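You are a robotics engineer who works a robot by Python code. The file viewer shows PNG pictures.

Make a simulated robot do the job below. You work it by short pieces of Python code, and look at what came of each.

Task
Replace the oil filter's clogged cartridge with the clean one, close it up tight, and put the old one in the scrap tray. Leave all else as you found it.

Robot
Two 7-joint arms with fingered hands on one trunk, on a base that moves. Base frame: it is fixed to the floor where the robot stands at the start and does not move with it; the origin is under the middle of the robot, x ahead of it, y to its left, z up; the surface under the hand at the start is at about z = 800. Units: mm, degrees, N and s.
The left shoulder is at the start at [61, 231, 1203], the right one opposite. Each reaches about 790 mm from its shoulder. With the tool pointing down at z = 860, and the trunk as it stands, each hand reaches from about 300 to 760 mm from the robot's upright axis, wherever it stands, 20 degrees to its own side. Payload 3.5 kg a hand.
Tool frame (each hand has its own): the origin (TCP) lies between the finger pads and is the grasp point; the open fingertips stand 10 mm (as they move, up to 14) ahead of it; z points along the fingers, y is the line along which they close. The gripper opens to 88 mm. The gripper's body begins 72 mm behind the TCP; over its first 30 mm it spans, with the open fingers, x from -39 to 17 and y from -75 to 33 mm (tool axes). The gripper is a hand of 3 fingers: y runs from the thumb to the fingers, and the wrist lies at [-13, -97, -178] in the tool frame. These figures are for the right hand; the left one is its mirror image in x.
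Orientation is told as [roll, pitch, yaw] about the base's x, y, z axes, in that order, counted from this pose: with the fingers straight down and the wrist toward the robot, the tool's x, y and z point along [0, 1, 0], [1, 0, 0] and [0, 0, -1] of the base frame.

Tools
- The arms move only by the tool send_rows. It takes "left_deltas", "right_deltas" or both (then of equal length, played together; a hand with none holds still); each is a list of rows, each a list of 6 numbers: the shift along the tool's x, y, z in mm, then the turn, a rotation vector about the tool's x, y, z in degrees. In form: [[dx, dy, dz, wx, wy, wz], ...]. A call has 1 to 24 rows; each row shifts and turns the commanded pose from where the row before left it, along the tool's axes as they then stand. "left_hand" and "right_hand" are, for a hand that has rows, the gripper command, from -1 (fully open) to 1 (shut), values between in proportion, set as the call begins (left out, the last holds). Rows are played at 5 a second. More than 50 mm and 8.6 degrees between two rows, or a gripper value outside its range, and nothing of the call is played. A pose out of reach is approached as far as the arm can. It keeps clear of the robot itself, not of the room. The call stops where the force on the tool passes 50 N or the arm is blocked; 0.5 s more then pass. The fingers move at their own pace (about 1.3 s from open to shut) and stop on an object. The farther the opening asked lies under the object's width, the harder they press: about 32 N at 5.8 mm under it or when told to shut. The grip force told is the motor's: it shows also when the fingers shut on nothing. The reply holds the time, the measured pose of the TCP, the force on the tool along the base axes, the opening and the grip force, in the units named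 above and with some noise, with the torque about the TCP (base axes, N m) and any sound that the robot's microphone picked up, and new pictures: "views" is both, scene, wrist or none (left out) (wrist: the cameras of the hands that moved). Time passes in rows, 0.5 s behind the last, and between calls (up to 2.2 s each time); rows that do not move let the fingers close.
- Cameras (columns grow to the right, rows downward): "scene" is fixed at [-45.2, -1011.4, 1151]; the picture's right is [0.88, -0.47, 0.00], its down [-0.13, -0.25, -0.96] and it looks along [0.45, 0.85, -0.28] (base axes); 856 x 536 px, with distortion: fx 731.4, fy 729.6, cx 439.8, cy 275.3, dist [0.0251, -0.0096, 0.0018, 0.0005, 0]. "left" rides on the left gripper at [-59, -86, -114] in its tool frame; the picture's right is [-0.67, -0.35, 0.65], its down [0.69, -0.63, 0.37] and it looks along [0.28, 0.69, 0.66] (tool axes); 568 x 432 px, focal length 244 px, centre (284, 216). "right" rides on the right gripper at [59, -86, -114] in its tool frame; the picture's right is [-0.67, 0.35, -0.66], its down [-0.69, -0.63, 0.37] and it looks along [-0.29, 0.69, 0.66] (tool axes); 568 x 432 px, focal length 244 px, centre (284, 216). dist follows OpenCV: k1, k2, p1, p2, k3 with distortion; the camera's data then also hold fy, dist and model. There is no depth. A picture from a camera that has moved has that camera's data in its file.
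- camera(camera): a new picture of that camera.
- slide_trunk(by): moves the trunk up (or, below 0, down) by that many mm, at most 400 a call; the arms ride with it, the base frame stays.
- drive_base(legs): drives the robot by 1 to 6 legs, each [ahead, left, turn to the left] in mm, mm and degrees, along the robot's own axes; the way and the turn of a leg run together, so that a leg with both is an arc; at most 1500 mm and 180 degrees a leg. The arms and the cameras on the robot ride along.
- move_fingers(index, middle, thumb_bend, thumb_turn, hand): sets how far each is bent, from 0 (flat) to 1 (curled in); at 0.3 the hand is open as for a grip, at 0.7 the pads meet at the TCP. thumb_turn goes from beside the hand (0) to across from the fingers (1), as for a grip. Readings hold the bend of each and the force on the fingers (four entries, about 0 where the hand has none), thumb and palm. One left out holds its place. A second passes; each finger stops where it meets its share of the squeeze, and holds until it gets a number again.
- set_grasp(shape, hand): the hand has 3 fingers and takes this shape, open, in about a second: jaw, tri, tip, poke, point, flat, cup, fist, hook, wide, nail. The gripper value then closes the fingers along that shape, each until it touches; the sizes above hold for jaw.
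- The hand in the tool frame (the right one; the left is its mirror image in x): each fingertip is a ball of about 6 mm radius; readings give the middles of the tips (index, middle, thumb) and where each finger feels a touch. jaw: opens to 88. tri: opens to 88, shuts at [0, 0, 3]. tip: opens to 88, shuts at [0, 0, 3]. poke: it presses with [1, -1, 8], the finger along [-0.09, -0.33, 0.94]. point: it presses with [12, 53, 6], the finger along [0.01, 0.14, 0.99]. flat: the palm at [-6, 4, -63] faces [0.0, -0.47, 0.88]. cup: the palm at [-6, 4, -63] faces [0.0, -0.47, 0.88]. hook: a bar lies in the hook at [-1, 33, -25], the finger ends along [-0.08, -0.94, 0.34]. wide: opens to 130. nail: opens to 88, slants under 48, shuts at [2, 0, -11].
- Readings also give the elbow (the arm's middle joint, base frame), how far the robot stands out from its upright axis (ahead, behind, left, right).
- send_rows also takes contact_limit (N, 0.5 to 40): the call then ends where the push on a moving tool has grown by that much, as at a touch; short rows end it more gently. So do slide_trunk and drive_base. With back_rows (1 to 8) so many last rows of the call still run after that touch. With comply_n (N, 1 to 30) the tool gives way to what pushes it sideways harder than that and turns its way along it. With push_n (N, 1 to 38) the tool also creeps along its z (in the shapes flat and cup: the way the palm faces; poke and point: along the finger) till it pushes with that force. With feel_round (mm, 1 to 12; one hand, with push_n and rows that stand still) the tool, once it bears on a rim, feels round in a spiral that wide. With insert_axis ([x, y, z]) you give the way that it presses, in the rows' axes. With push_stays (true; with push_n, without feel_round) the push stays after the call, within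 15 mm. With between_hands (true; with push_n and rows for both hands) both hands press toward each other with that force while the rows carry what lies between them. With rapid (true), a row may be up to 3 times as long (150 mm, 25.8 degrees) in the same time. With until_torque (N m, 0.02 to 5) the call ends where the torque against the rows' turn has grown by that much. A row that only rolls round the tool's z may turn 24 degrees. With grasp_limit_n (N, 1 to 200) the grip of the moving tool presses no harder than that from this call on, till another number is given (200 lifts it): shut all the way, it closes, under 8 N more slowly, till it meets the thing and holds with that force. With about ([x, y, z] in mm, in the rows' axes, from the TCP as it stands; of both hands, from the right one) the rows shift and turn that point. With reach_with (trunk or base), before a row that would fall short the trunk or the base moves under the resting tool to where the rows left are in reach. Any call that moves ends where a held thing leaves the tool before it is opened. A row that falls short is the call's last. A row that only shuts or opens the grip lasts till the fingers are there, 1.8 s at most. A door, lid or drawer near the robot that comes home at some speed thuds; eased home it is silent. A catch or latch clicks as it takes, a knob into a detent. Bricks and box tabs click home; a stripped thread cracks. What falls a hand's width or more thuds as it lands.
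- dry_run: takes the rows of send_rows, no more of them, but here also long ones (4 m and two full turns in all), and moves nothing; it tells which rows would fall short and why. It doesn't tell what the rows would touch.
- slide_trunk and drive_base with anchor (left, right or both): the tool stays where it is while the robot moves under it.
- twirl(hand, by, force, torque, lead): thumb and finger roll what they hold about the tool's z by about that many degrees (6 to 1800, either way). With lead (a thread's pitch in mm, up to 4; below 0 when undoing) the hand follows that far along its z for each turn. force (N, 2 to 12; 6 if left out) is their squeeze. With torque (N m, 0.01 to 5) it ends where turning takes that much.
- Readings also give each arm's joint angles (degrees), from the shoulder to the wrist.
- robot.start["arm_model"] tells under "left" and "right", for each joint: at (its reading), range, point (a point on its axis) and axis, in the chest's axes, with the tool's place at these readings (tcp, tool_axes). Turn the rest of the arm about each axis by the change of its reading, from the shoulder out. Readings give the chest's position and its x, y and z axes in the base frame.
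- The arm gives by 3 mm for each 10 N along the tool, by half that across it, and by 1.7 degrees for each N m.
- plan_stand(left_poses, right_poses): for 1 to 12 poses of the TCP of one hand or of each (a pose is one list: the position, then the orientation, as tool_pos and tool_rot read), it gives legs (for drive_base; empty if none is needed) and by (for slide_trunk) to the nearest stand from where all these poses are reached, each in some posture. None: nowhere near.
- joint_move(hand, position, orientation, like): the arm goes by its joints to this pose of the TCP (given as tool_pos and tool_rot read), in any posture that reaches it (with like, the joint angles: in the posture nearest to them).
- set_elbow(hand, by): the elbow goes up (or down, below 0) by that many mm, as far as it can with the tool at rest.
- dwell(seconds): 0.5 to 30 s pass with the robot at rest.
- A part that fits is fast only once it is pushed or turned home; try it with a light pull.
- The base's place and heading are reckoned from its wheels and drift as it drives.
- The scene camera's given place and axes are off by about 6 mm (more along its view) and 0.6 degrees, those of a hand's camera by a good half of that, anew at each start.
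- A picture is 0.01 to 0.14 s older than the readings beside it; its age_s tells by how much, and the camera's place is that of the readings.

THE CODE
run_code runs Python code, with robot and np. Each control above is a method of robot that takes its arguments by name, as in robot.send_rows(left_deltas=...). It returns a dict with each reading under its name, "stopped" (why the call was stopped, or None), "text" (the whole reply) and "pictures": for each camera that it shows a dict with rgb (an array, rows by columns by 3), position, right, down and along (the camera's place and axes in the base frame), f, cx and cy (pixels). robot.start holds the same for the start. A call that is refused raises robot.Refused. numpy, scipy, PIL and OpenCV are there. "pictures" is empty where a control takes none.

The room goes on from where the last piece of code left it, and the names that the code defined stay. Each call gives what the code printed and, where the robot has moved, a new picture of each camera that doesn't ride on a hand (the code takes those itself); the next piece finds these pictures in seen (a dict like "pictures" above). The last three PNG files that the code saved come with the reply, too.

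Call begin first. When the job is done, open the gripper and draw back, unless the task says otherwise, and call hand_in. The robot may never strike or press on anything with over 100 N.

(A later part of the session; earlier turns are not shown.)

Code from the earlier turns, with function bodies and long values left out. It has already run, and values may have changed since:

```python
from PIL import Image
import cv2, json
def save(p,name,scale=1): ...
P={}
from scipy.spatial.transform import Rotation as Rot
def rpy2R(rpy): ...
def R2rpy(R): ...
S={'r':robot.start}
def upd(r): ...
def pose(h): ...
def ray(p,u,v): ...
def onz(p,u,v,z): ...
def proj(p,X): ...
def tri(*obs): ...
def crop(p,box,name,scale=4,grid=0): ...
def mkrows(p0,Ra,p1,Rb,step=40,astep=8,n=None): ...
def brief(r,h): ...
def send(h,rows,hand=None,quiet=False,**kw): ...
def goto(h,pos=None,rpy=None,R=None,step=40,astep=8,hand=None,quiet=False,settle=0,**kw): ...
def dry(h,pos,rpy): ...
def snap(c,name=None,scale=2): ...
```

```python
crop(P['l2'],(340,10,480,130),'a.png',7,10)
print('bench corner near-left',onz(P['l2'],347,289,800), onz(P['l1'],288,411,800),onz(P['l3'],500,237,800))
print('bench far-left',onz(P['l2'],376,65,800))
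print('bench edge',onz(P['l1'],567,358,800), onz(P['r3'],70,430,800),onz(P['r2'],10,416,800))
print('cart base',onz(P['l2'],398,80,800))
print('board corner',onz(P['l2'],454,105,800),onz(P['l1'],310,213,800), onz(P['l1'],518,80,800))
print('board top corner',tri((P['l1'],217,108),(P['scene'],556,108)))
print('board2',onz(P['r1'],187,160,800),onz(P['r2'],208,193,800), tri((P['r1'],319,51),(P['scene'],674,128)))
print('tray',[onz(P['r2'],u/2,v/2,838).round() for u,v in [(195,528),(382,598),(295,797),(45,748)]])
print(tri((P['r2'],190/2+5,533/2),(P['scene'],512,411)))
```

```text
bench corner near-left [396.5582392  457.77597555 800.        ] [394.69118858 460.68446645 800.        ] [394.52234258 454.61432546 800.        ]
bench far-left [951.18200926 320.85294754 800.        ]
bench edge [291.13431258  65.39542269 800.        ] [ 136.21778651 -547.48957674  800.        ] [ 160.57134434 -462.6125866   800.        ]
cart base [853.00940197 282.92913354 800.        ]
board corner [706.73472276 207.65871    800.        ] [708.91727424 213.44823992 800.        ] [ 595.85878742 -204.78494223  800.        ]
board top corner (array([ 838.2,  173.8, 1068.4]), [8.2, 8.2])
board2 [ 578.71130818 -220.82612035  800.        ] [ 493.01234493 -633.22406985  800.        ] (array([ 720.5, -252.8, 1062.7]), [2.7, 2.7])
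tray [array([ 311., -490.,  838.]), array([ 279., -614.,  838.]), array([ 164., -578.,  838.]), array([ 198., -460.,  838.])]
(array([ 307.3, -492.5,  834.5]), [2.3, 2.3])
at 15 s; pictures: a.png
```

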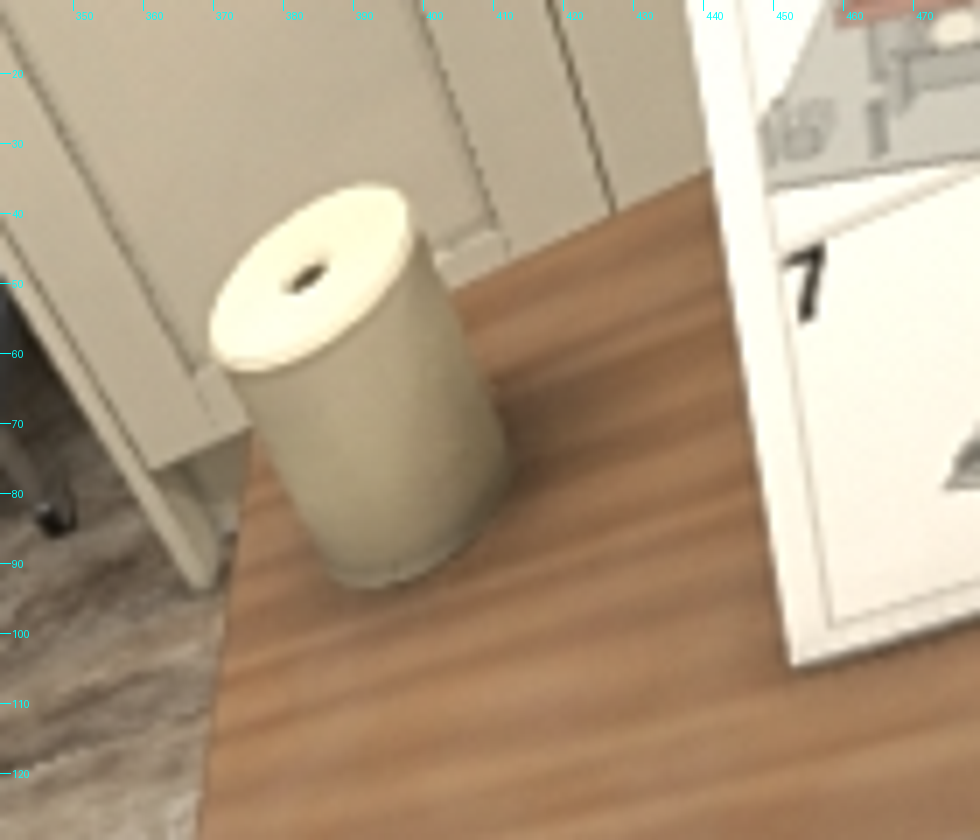

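```python
def topdown(p,x0,x1,y0,y1,z=800,res=1.0):
    xs=np.arange(x1,x0,-res); ys=np.arange(y1,y0,-res)
    X,Y=np.meshgrid(xs,ys,indexing='ij')
    pts=np.stack([X.ravel(),Y.ravel(),np.full(X.size,z)],1)
    ok=((pts-p['position'])@p['along'])>20
    uv=proj(p,pts); uv[~ok]=-10
    return cv2.remap(np.asarray(p['rgb']).astype(np.uint8),uv[:,0].reshape(X.shape).astype(np.float32),uv[:,1].reshape(X.shape).astype(np.float32),cv2.INTER_CUBIC)
def savetd(p,name,x0,x1,y0,y1,z=800,res=1.0,grid=100):
    from PIL import ImageDraw
    im=Image.fromarray(topdown(p,x0,x1,y0,y1,z,res)); d=ImageDraw.Draw(im,'RGBA')
    for x in np.arange(np.ceil(x0/grid)*grid,x1,grid):
        v=(x1-x)/res; d.line([0,v,im.width,v],fill=(0,255,255,90)); d.text((2,v),f'x{x:.0f}',fill=(0,255,255))
    for y in np.arange(np.ceil(y0/grid)*grid,y1,grid):
        u=(y1-y)/res; d.line([u,0,u,im.height],fill=(0,255,255,90)); d.text((u,2),f'y{y:.0f}',fill=(0,255,255))
    im.save(name)
savetd(P['r1'],'a.png',100,700,-750,50,res=0.7)
savetd(P['l2'],'b.png',-400,1800,0,2000,z=0,res=2.5,grid=200)
for yaw in [-15,0,15]:
    print(robot.plan_stand(left_poses=[[853,283,875,0,0,yaw],[853,283,1000,0,0,yaw]])['text'])
```

```text
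legs: [[150.0, 0.0, 0.0], [0.0, 0.0, -30.0]]
by: -100.0
legs: [[150.0, 0.0, 0.0], [0.0, 0.0, -30.0]]
by: -100.0
legs: [[150.0, 0.0, 0.0], [0.0, 0.0, -30.0]]
by: -100.0
at 15 s; pictures: scene, a.png, b.png
```

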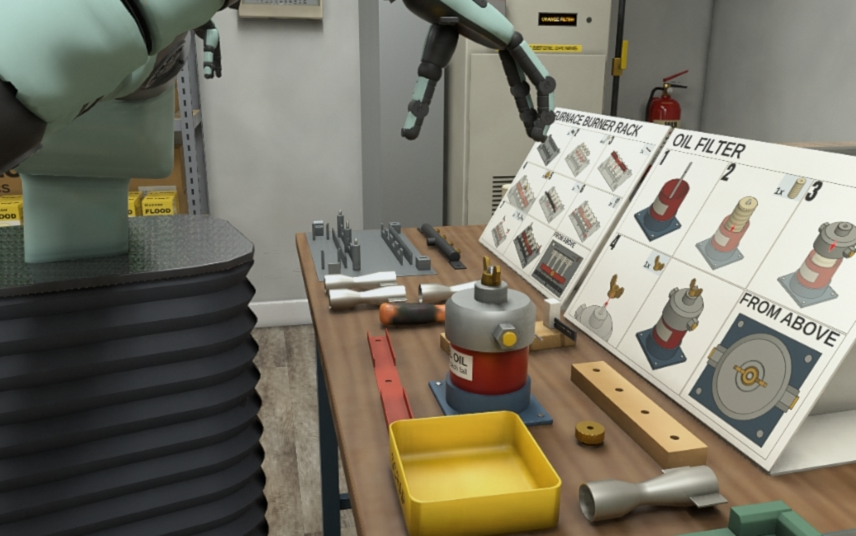

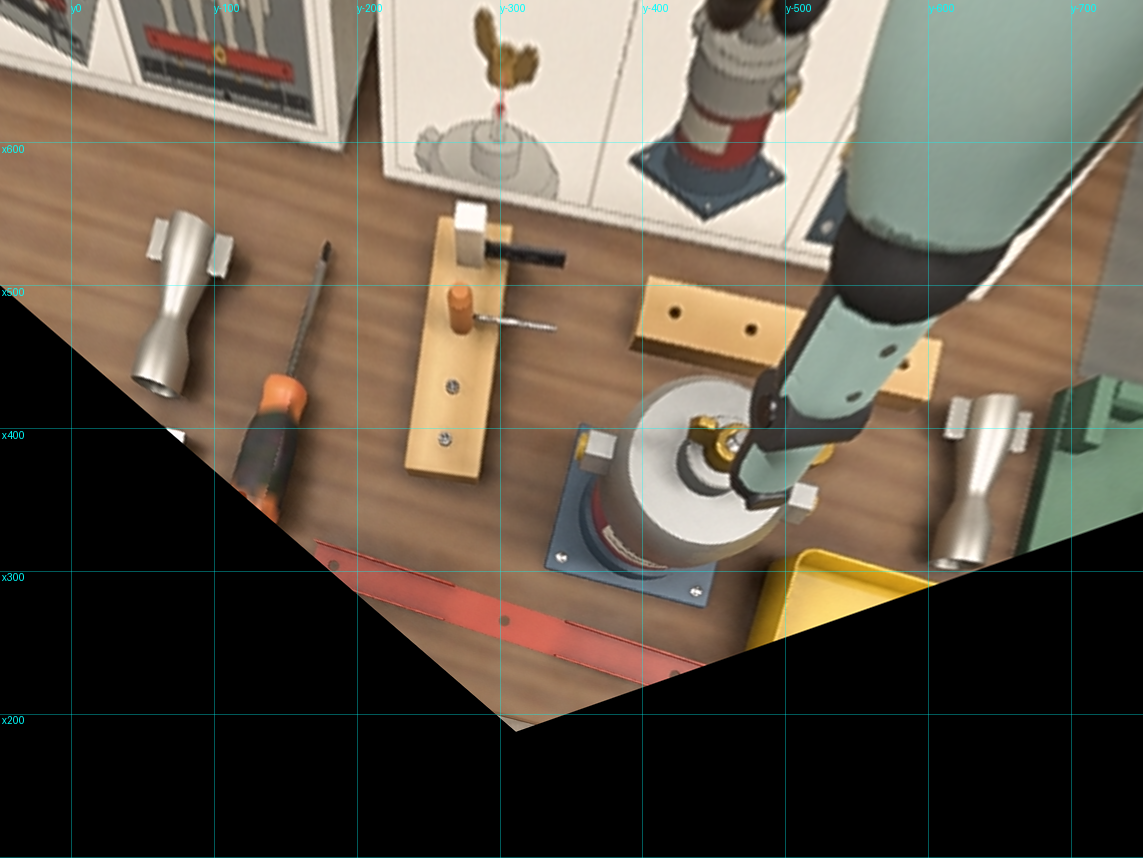

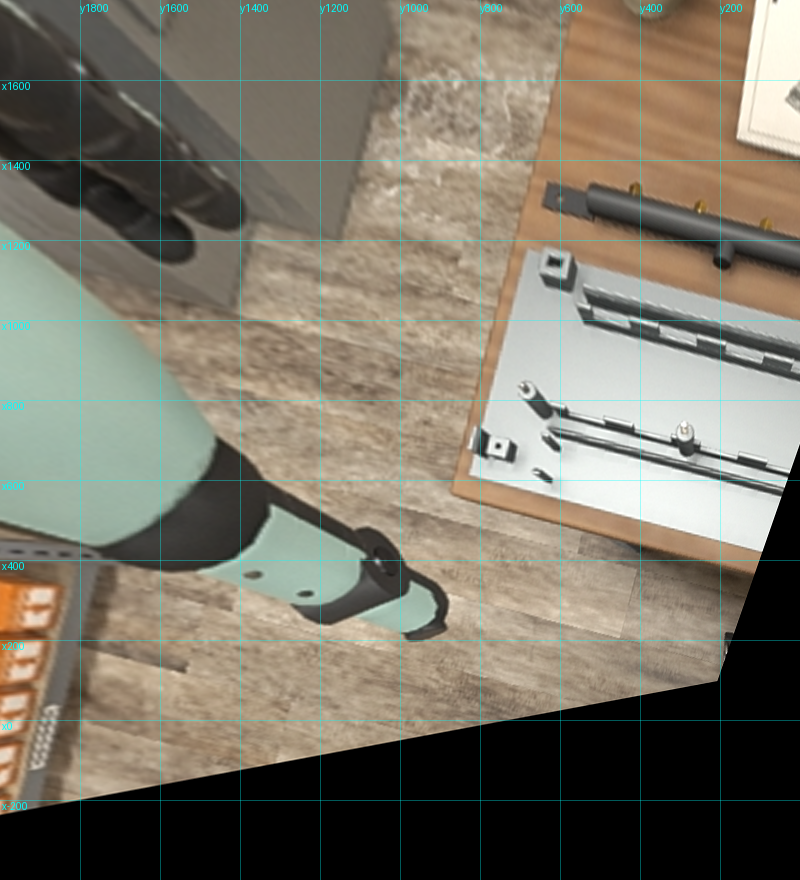

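```python
goto('left',[330,230,1130],[0,0,10])
goto('right',[330,-300,1130],[0,0,-10])
print(S['r']['stands out'],S['r']['robot x, y, heading'])
r=upd(robot.drive_base(legs=[[-90,20,0],[0,0,-14],[0,880,0]]))
print(r['text'])
P['r4']=snap('right','a.png');P['l4']=snap('left','b.png')
```

```text
left t 16.2 stop: None tool_pos=[276.3, 406.7, 1122.5] tool_rot=[0.0, 0.1, 52.5] ft_force=[1.3, 0.0, -0.2] wrist_torque=[0.02, -0.03, 0.0] finger_gap=87.5 grip_force=0.1
   extra {'left hand out of reach, approached as far as the arm can': 'row 3 (row 3: joint 4 at its end (1 is at the shoulder); short by 22.0 mm and 5.0 degrees)', "left joints allow a turn about the tool's z of": [0.0, -10.0]}
right t 18.5 stop: None tool_pos=[331.1, -298.7, 1131.2] tool_rot=[0.0, 0.1, -10.0] ft_force=[0.2, 0.7, -1.0] wrist_torque=[0.0, 0.02, 0.02] finger_gap=87.8 grip_force=0.0
   extra {"right joints allow a turn about the tool's z of": [50.0, -80.0]}
[394.0, 230.0, 605.0, 595.0] [-4.6, 4.0, -0.4]
time_s: 24.5
left_tool_pos: [498.9, 1205.6, 1122.3]
left_tool_rot: [-0.1, 0.2, 38.6]
left_ft_force: [0.1, -0.6, -0.1]
left_wrist_torque: [-0.01, 0.01, -0.03]
left_finger_gap: 87.5
left_grip_force: 0.1
left_shape: jaw
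left_bend: [0.3, 0.3, 0.3, 0.97]
left_finger forces: [0.1, 0.0, 0.0, 0.0, 0.0, 0.0]
left_fingertips: [[-5.1, 49.4, 1.9], [9.2, 50.3, 3.9], [0.3, -51.1, 1.0]]
left_joint angles: [-56.7, 94.1, 87.5, 144.0, 126.6, -127.2, 140.0]
left_elbow: [257.9, 1392.7, 1256.0]
right_tool_pos: [380.1, 508.5, 1132.5]
right_tool_rot: [-0.2, 0.1, -24.0]
right_ft_force: [-0.1, 0.5, -0.7]
right_wrist_torque: [0.01, 0.01, 0.01]
right_finger_gap: 87.8
right_grip_force: 0.1
right_shape: jaw
right_bend: [0.3, 0.3, 0.3, 0.97]
right_finger forces: [0.1, 0.0, 0.0, 0.0, 0.1, 0.1]
right_fingertips: [[4.8, 48.5, 2.7], [-9.2, 50.1, 3.5], [0.1, -50.0, 1.2]]
right_joint angles: [-38.9, 106.2, 72.7, 141.7, 116.0, -95.3, 98.9]
right_elbow: [61.9, 352.9, 1279.9]
trunk travel left (down, up): [-256.0, 199.0]
robot x, y, heading: [131.3, 875.1, -13.9]
stands out: [394.0, 257.0, 608.0, 592.0]
chest position: [133.8, 878.0, 1179.5]
chest axes: [[0.9649, -0.2402, -0.1063], [0.2413, 0.9704, -0.0027], [0.1038, -0.0231, 0.9943]]
at 25 s; pictures: scene, a.png, b.png
```

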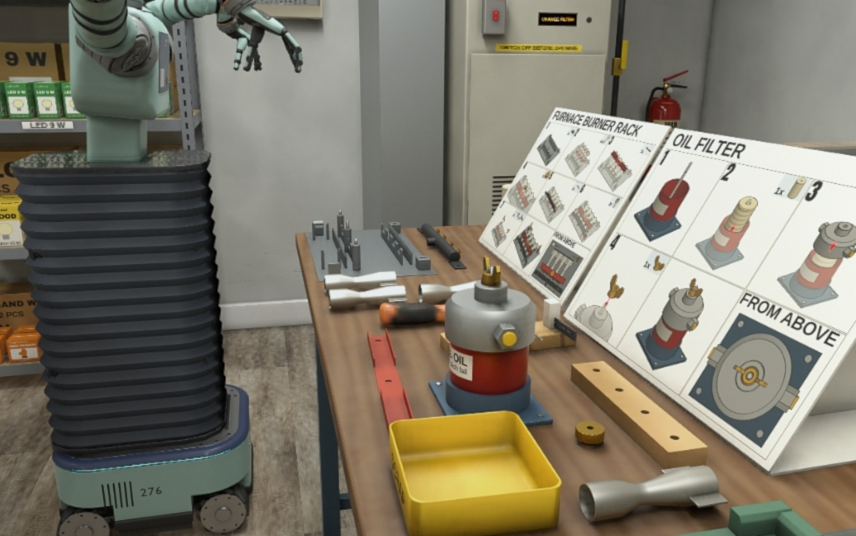

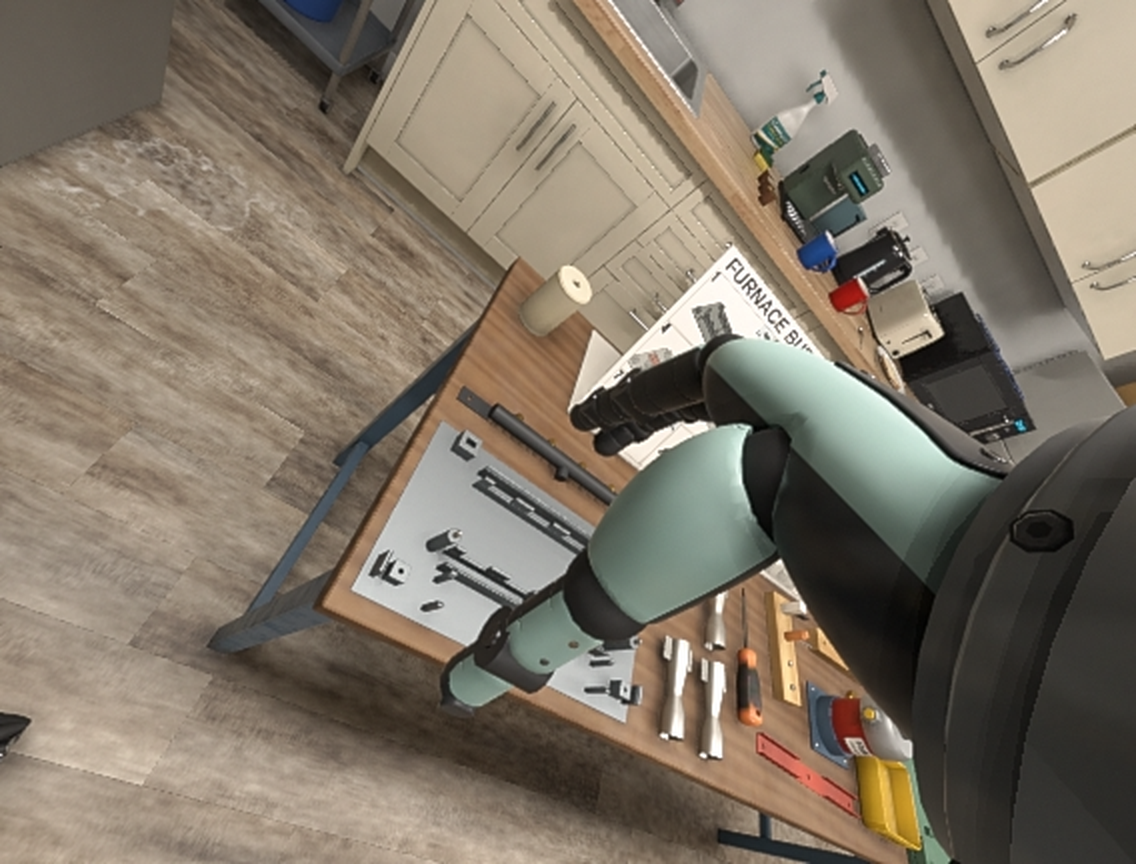

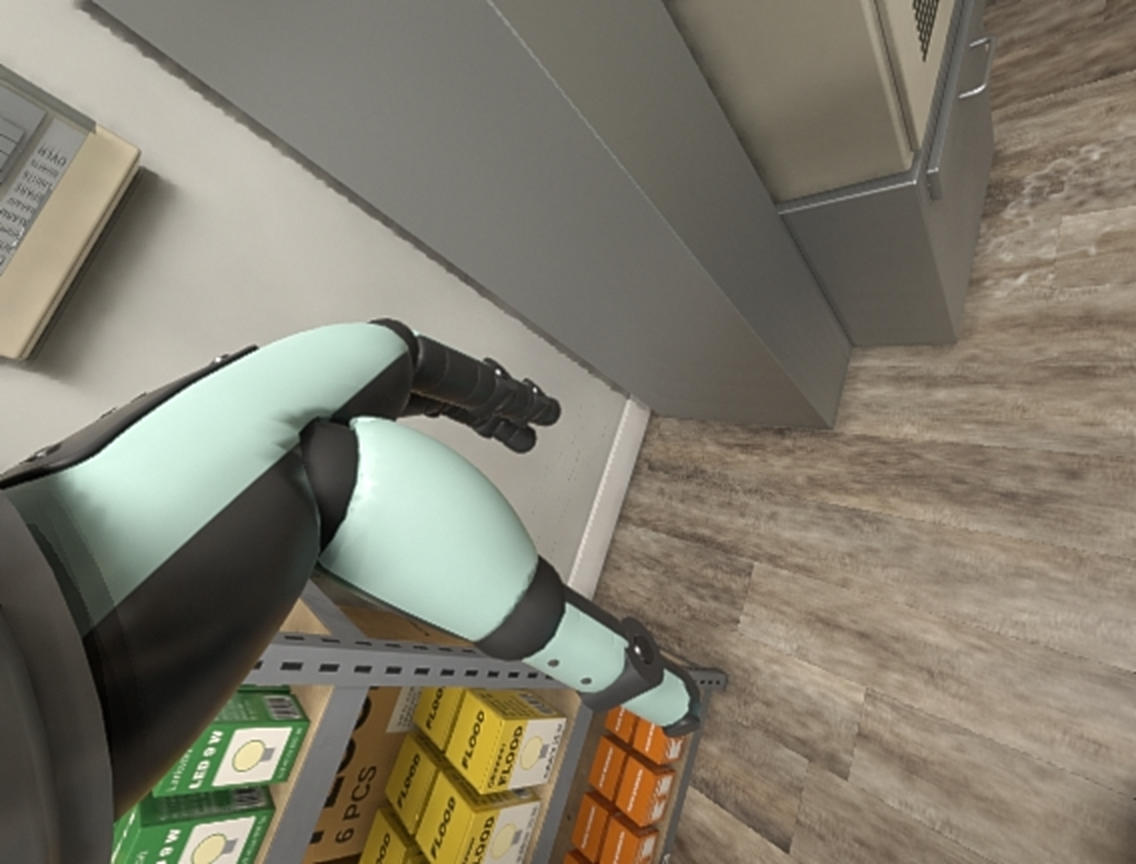

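```python
def rel(a,l,z):
    x,y,h=S['r']['robot x, y, heading'];h=np.radians(h)
    return np.array([x+a*np.cos(h)-l*np.sin(h),y+a*np.sin(h)+l*np.cos(h),z])
hd=S['r']['robot x, y, heading'][2]
goto('left',rel(420,380,1130),[0,0,hd+30])
goto('left',rel(450,150,1130),[0,0,hd-10])
print(S['r']['stands out'],S['r']['left_elbow'],S['r']['left_joint angles'])
print('cart top',tri((P['l2'],384.3,49.3),(P['r4'],287.5,142)))
print('bench corners',onz(P['r4'],158,303,800),onz(P['r4'],259,128,800))
print('legs',onz(P['r4'],104,324,0))
print('duct',onz(P['l4'],416,214,0),'furnace',onz(P['l4'],478,171,0),onz(P['r4'],81,50,0))
```

```text
left t 26.5 stop: None tool_pos=[627.2, 1140.9, 1131.6] tool_rot=[-0.2, -0.1, 16.0] ft_force=[-0.1, -0.9, 0.3] wrist_torque=[-0.02, -0.04, 0.0] finger_gap=87.5 grip_force=0.1
   extra {"left joints allow a turn about the tool's z of": [90.0, -60.0]}
left t 28.7 stop: None tool_pos=[604.8, 912.6, 1128.9] tool_rot=[0.3, 0.2, -23.7] ft_force=[0.3, -0.4, -0.8] wrist_torque=[0.02, 0.02, 0.03] finger_gap=87.5 grip_force=0.1
   extra {"left joints allow a turn about the tool's z of": [80.0, -10.0]}
[517.0, 257.0, 489.0, 596.0] [428.3, 1233.5, 1355.3] [-49.5, 143.6, 74.7, 116.9, 106.3, -68.3, 84.5]
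cart top (array([880. , 284.4, 866.1]), [2.7, 2.7])
bench corners [401.80699833 483.1692471  800.        ] [942.39327176 348.5385159  800.        ]
legs [427.32814515 449.47801678   0.        ]
duct [1014.74557318 1414.60422543    0.        ] furnace [1184.57790434 1149.97796381    0.        ] [1701.61890728 1032.21480335    0.        ]
at 29 s; pictures: scene
```

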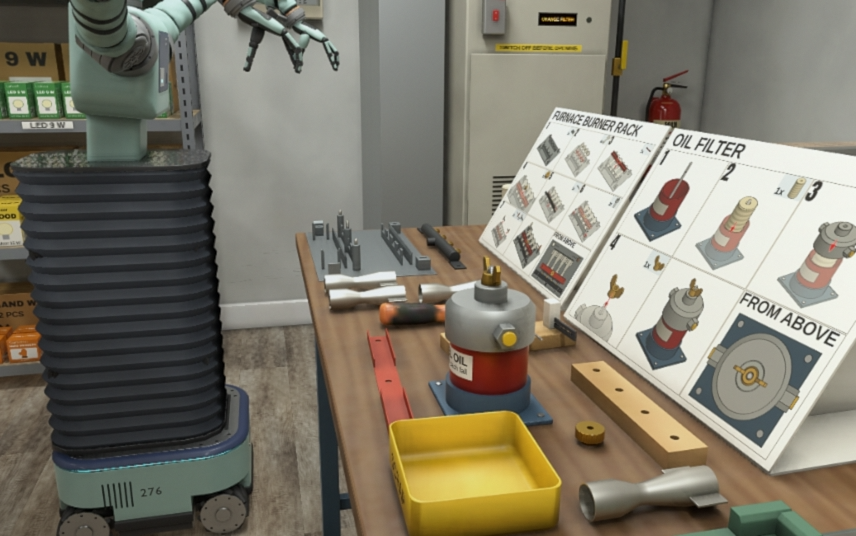

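```python
r=upd(robot.drive_base(legs=[[0,40,0],[390,0,0]]))
print(r['stopped'],r['robot x, y, heading'],r['stands out'],r['right_tool_pos'],r['right_tool_rot'],r['right_elbow'],r['left_tool_pos'],r['left_elbow'])
print([l for l in r['text'].split('\n') if l.split(':')[0] not in robot.start])
P['r5']=snap('right','a.png');P['l5']=snap('left','b.png')
```

```text
None [524.6, 820.1, -13.9] [518.0, 255.0, 491.0, 596.0] [773.9, 450.8, 1132.0] [-0.1, 0.1, -24.0] [457.3, 297.6, 1280.7] [998.3, 860.1, 1128.3] [819.8, 1180.6, 1352.3]
[]
at 32 s; pictures: scene, a.png, b.png
```

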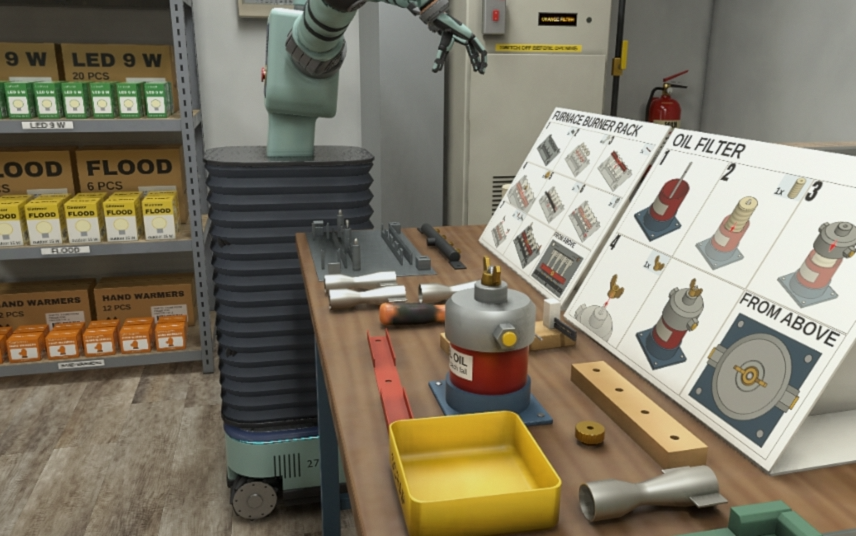

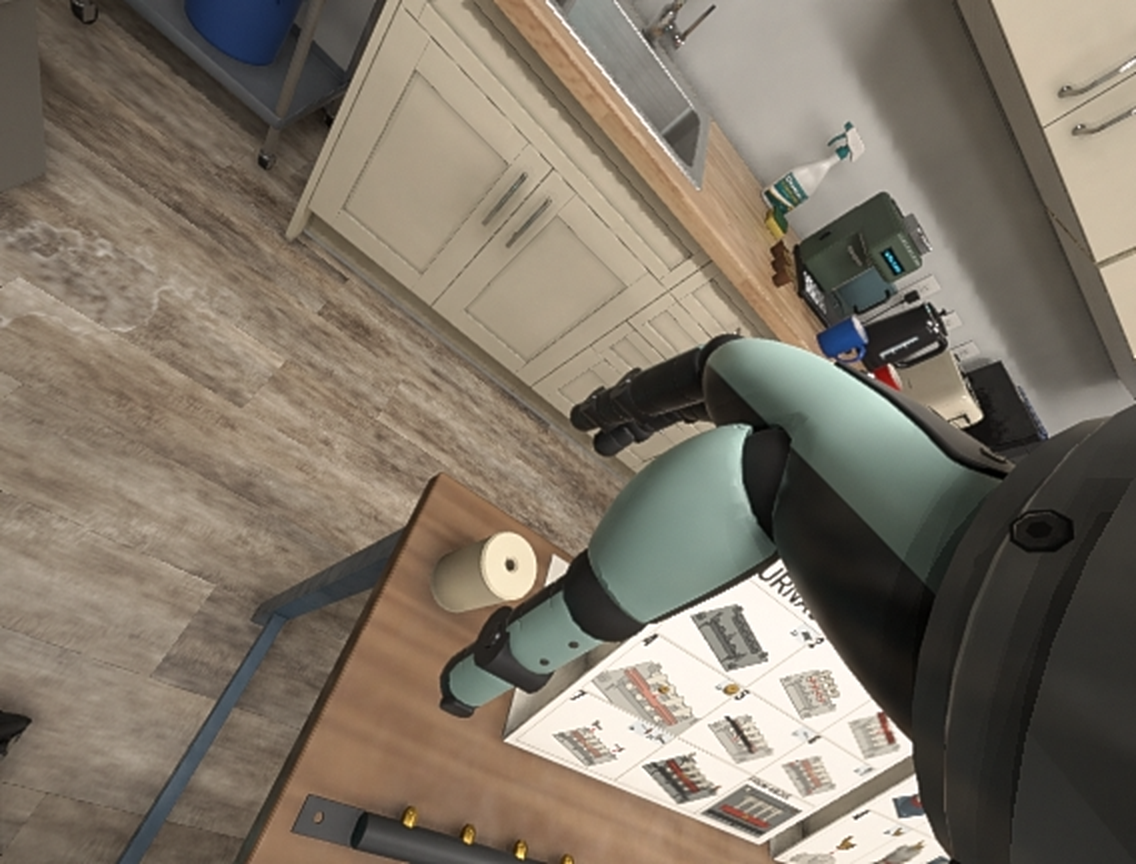

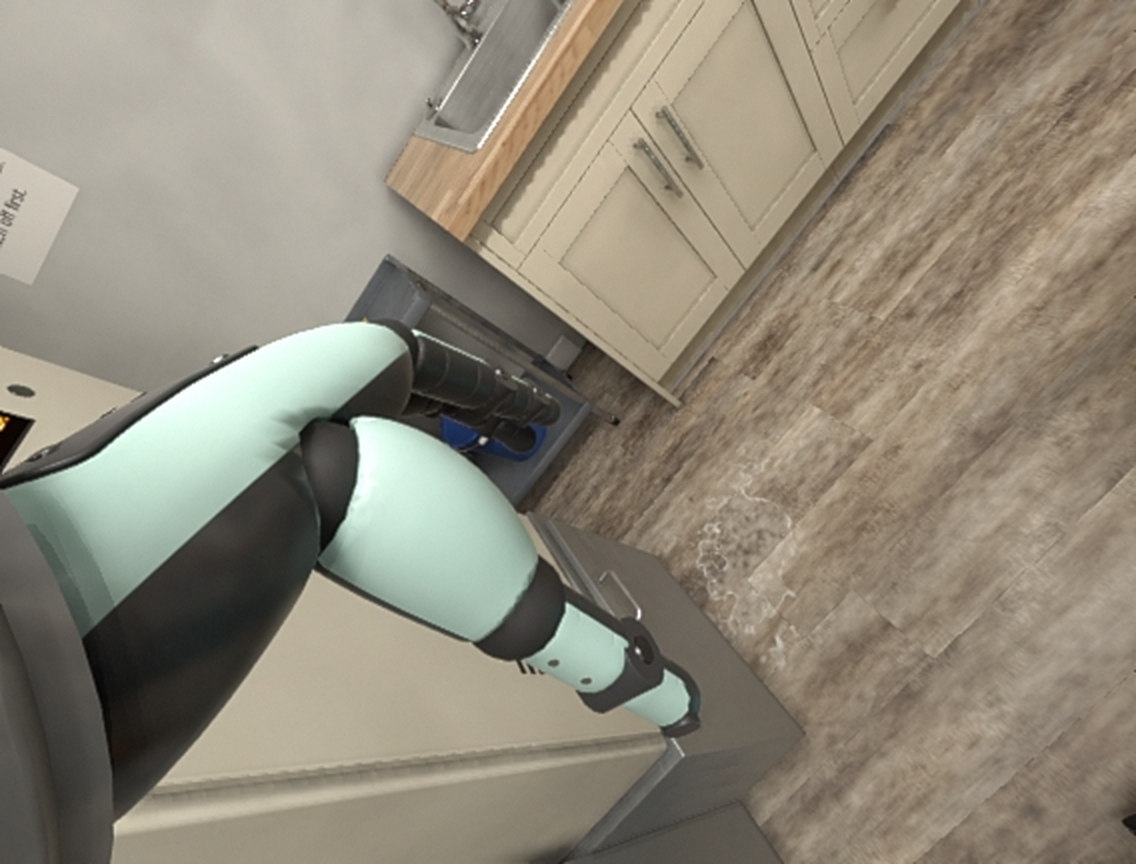

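```python
goto('right',[810,380,1030],[0,0,-35])
P['r6']=snap('right','a.png')
crop(P['r5'],(200,240,300,330),'b.png',8,10)
```

```text
right t 34.2 stop: None tool_pos=[809.1, 381.5, 1029.7] tool_rot=[0.1, 0.3, -34.6] ft_force=[0.1, 0.7, -0.2] wrist_torque=[0.0, 0.0, 0.0] finger_gap=87.8 grip_force=0.0
   extra {"right joints allow a turn about the tool's z of": [60.0, -90.0]}
at 34 s; pictures: scene, a.png, b.png
```

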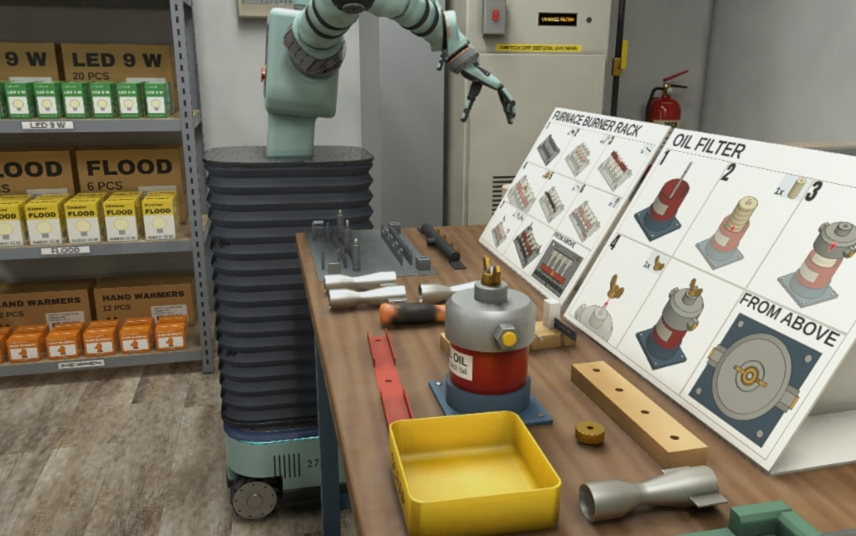

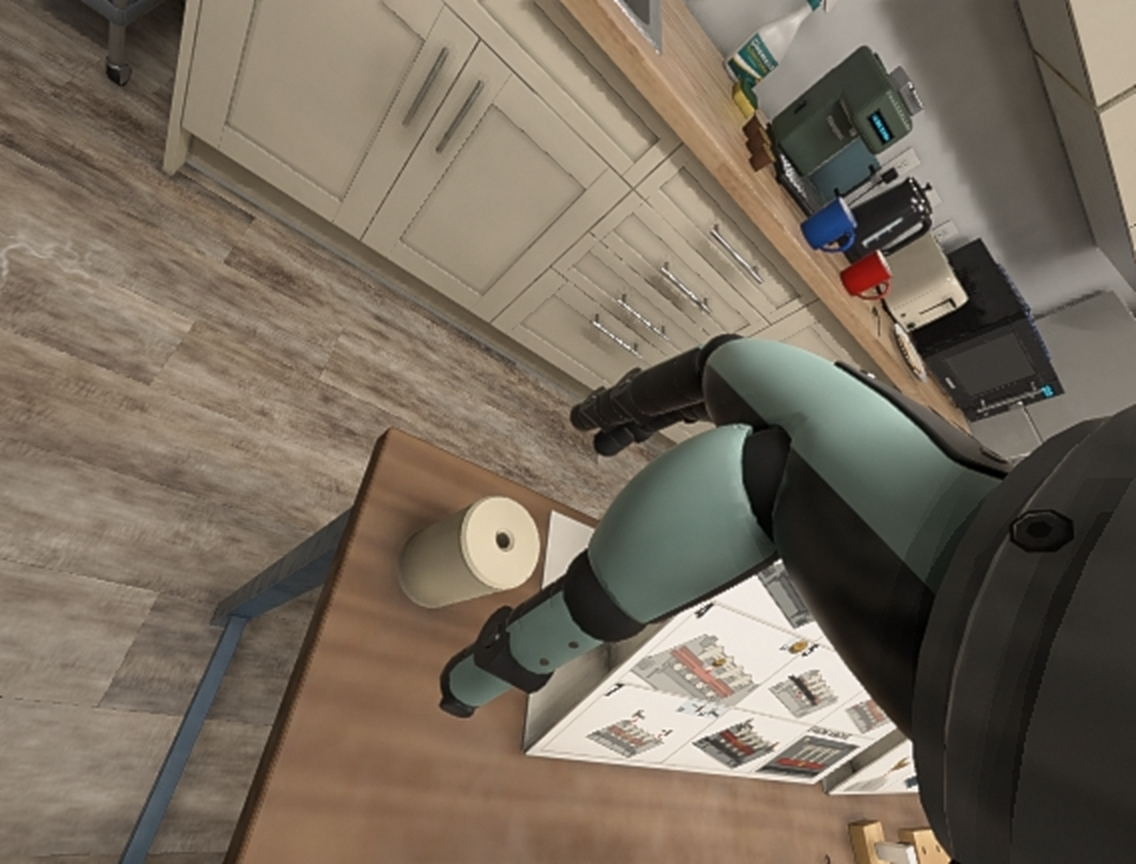

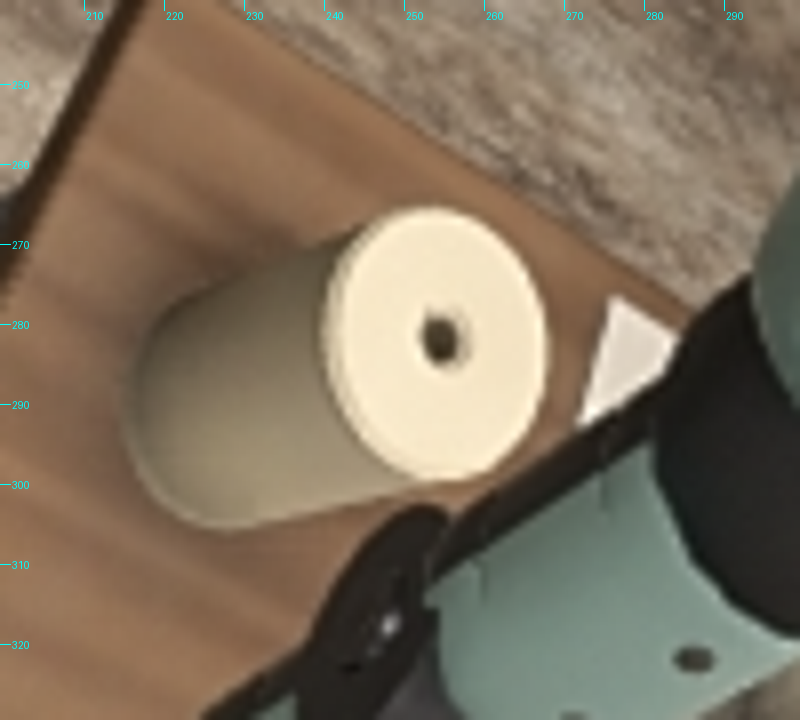

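```python
from scipy.optimize import least_squares
from PIL import ImageDraw
def circ(c,r,z,n=72):
    t=np.linspace(0,2*np.pi,n); return np.stack([c[0]+r*np.cos(t),c[1]+r*np.sin(t),np.full(n,z)],1)
def overlay(p,box,name,curves=[],pts=[],scale=6,grid=10):
    crop(p,box,name,scale,grid); im=Image.open(name); d=ImageDraw.Draw(im)
    f=lambda uv:[((u+.5-box[0])*scale,(v+.5-box[1])*scale) for u,v in uv]
    for c in curves: d.line(f(proj(p,c)),fill=(255,0,255),width=1)
    for q in pts:
        (x,y),=f(proj(p,q)); d.line([x-6,y,x+6,y],fill=(0,255,0)); d.line([x,y-6,x,y+6],fill=(0,255,0))
    im.save(name)
goto('right',[850,420,1000],[0,0,-20])
P['r7']=snap('right')
crop(P['r6'],(190,230,290,320),'a.png',8,10)
save(P['r7'],'b.png',2)
```

```text
right t 35.8 stop: None tool_pos=[851.5, 419.0, 1000.4] tool_rot=[0.1, -0.3, -20.3] ft_force=[0.2, 1.1, -1.2] wrist_torque=[-0.01, 0.0, -0.02] finger_gap=87.8 grip_force=0.0
   extra {"right joints allow a turn about the tool's z of": [60.0, -30.0]}
at 36 s; pictures: scene, a.png, b.png
```

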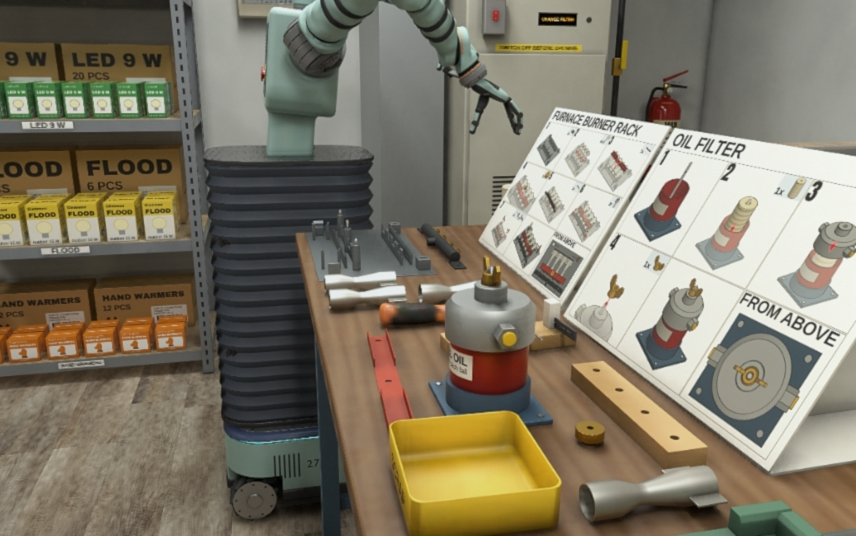

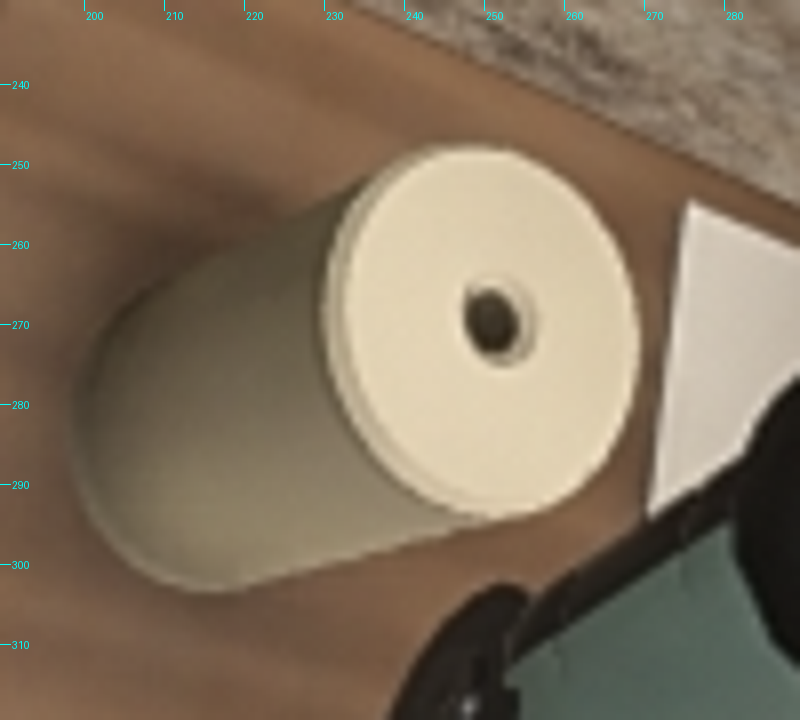

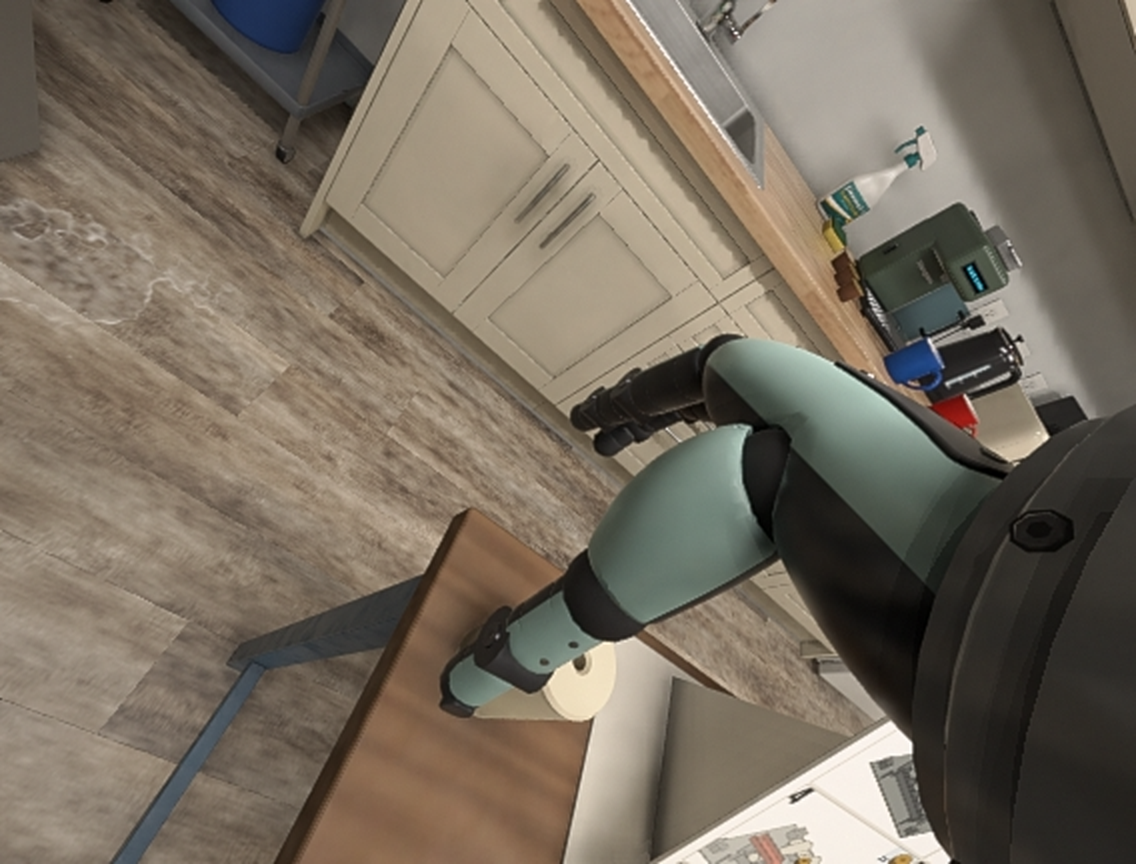

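```python
X,e=tri((P['r5'],255.0,281.8),(P['r6'],251.8,269.7),(P['r7'],291.3,330.5));print(X,e)
top6=[(248,247.6),(269.3,272),(252,294.3),(232,269),(262,254),(265,287),(238,286),(237,253)]
bot6=[(198.3,283),(203,297),(215,303.3),(202,270)]
def res(q):
    x,y,r,z=q
    return [np.hypot(*(onz(P['r6'],u,v,z)[:2]-[x,y]))-r for u,v in top6]+[np.hypot(*(onz(P['r6'],u,v,800)[:2]-[x,y]))-r for u,v in bot6]
s=least_squares(res,[X[0],X[1],26,X[2]]);print(s.x.round(1),np.round(s.fun,1))
x,y,r_,z=s.x
overlay(P['r7'],(210,290,330,380),'a.png',[circ((x,y),r_,z),circ((x,y),r_,800)],[(x,y,z),X])
overlay(P['r5'],(200,240,300,330),'b.png',[circ((x,y),r_,z),circ((x,y),r_,800)],[(x,y,z),X])
print('board corner',onz(P['r6'],262,376,800),onz(P['r6'],276,254.5,800))
```

```text
[834.4 315.7 906.8] [0.9, 0.9, 0.2]
[838.9 306.   28.3 892.9] [ 0.1 -0.4  1.1 -0.9 -0.1 -0.2 -0.1 -0.4 -0.4 -0.3 -0.   1.4]
board corner [707.93725932 230.88560931 800.        ] [896.56495332 184.7980853  800.        ]
at 36 s; pictures: a.png, b.png
```

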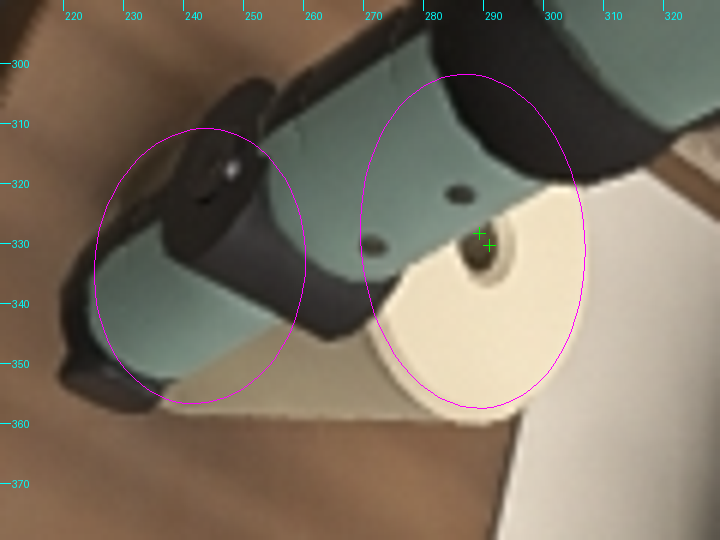

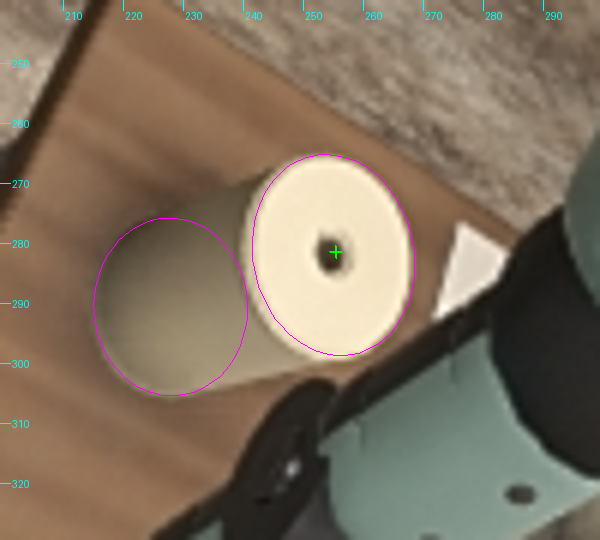

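```python
goto('right',[836,311,960],[0,0,-30],step=25)
P['r8']=snap('right','a.png')
overlay(P['r8'],(170,200,310,340),'b.png',[circ((x,y),r_,z),circ((x,y),r_,800)],[(x,y,z),X])
```

```text
right t 37.7 stop: None tool_pos=[836.2, 311.1, 959.3] tool_rot=[-0.2, 0.0, -29.9] ft_force=[-1.1, 0.4, 0.6] wrist_torque=[-0.01, -0.02, 0.01] finger_gap=87.8 grip_force=0.1
   extra {"right joints allow a turn about the tool's z of": [80.0, -20.0]}
at 38 s; pictures: scene, a.png, b.png
```

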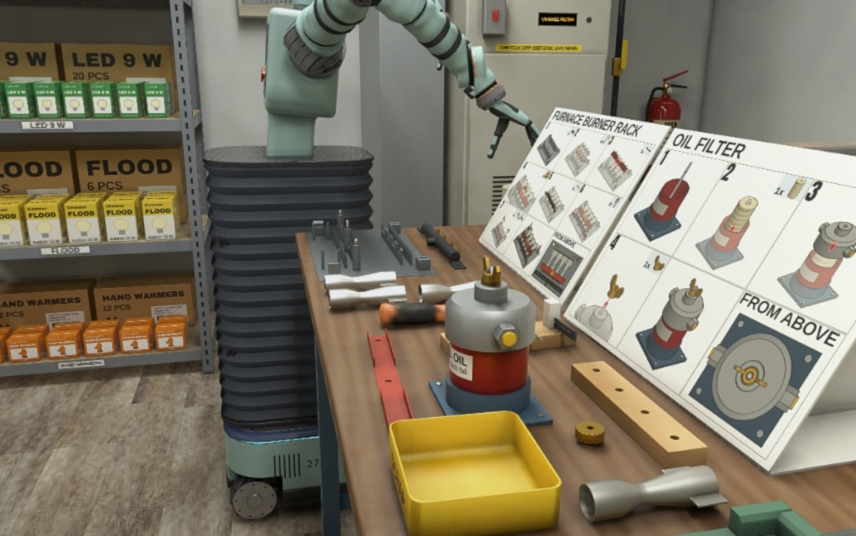

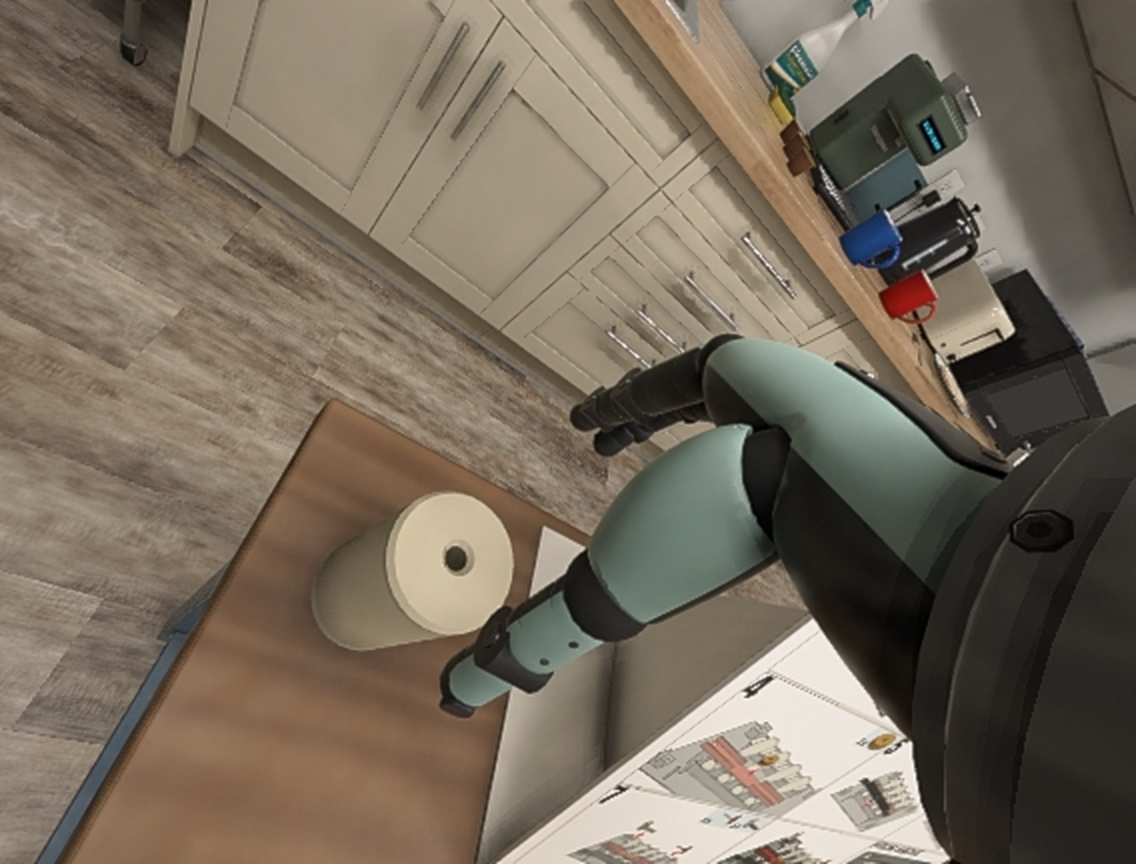

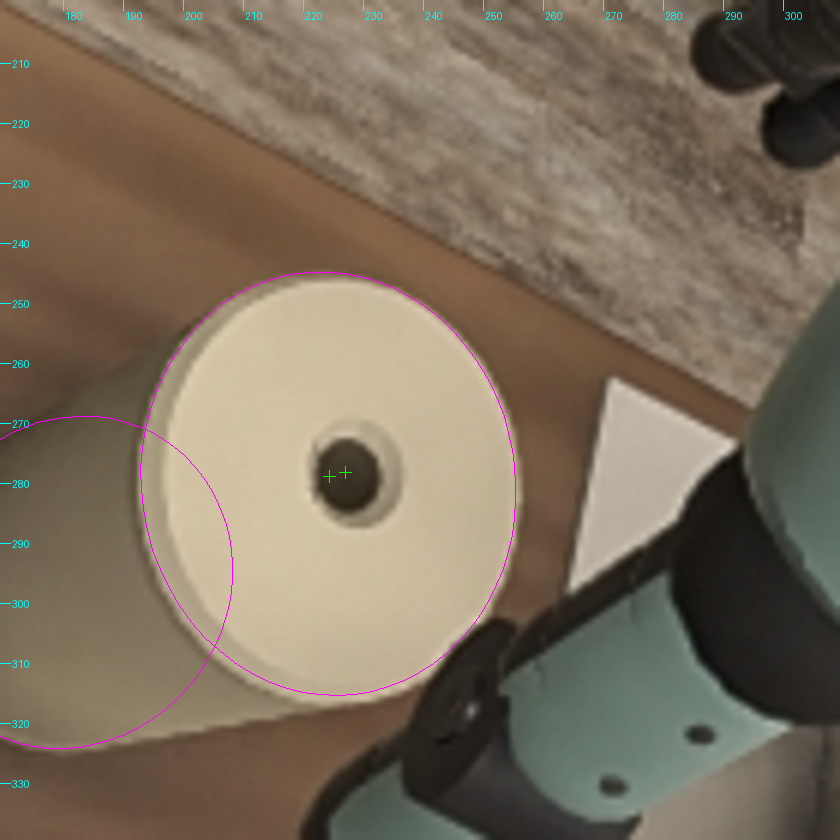

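```python
X,e=tri((P['r5'],255.0,281.8),(P['r6'],251.8,269.7),(P['r7'],291.3,330.5),(P['r8'],228.8,278.3));print(X,e)
for zz in (893,898,903): print(zz,onz(P['r8'],228.8,278.3,zz).round(1))
tgt=onz(P['r8'],228.8,278.3,899)
goto('right',[tgt[0],tgt[1],925],[0,0,-30],step=20)
P['r9']=snap('right')
overlay(P['r9'],(170,200,310,340),'a.png',[circ(tgt,27.5,899)],[tgt])
r=goto('right',[tgt[0],tgt[1],875],[0,0,-30],step=10,contact_limit=4)
P['r10']=snap('right','b.png')
```

```text
[836.6 309.8 899.7] [1.7, 0.8, 1.0, 1.5]
893 [839.  304.4 893. ]
898 [837.7 307.2 898. ]
903 [836.4 310.  903. ]
right t 38.6 stop: None tool_pos=[837.2, 308.2, 924.6] tool_rot=[-0.1, 0.0, -29.9] ft_force=[-0.6, 0.1, -0.3] wrist_torque=[0.0, 0.0, 0.0] finger_gap=87.8 grip_force=0.0
   extra {"right joints allow a turn about the tool's z of": [80.0, -100.0]}
right t 41.1 stop: None tool_pos=[835.9, 308.0, 875.9] tool_rot=[-0.1, 0.0, -29.9] ft_force=[-0.5, 0.9, -0.5] wrist_torque=[0.02, -0.01, 0.02] finger_gap=87.8 grip_force=0.0
   extra {"right joints allow a turn about the tool's z of": [40.0, -30.0]}
at 41 s; pictures: scene, a.png, b.png
```

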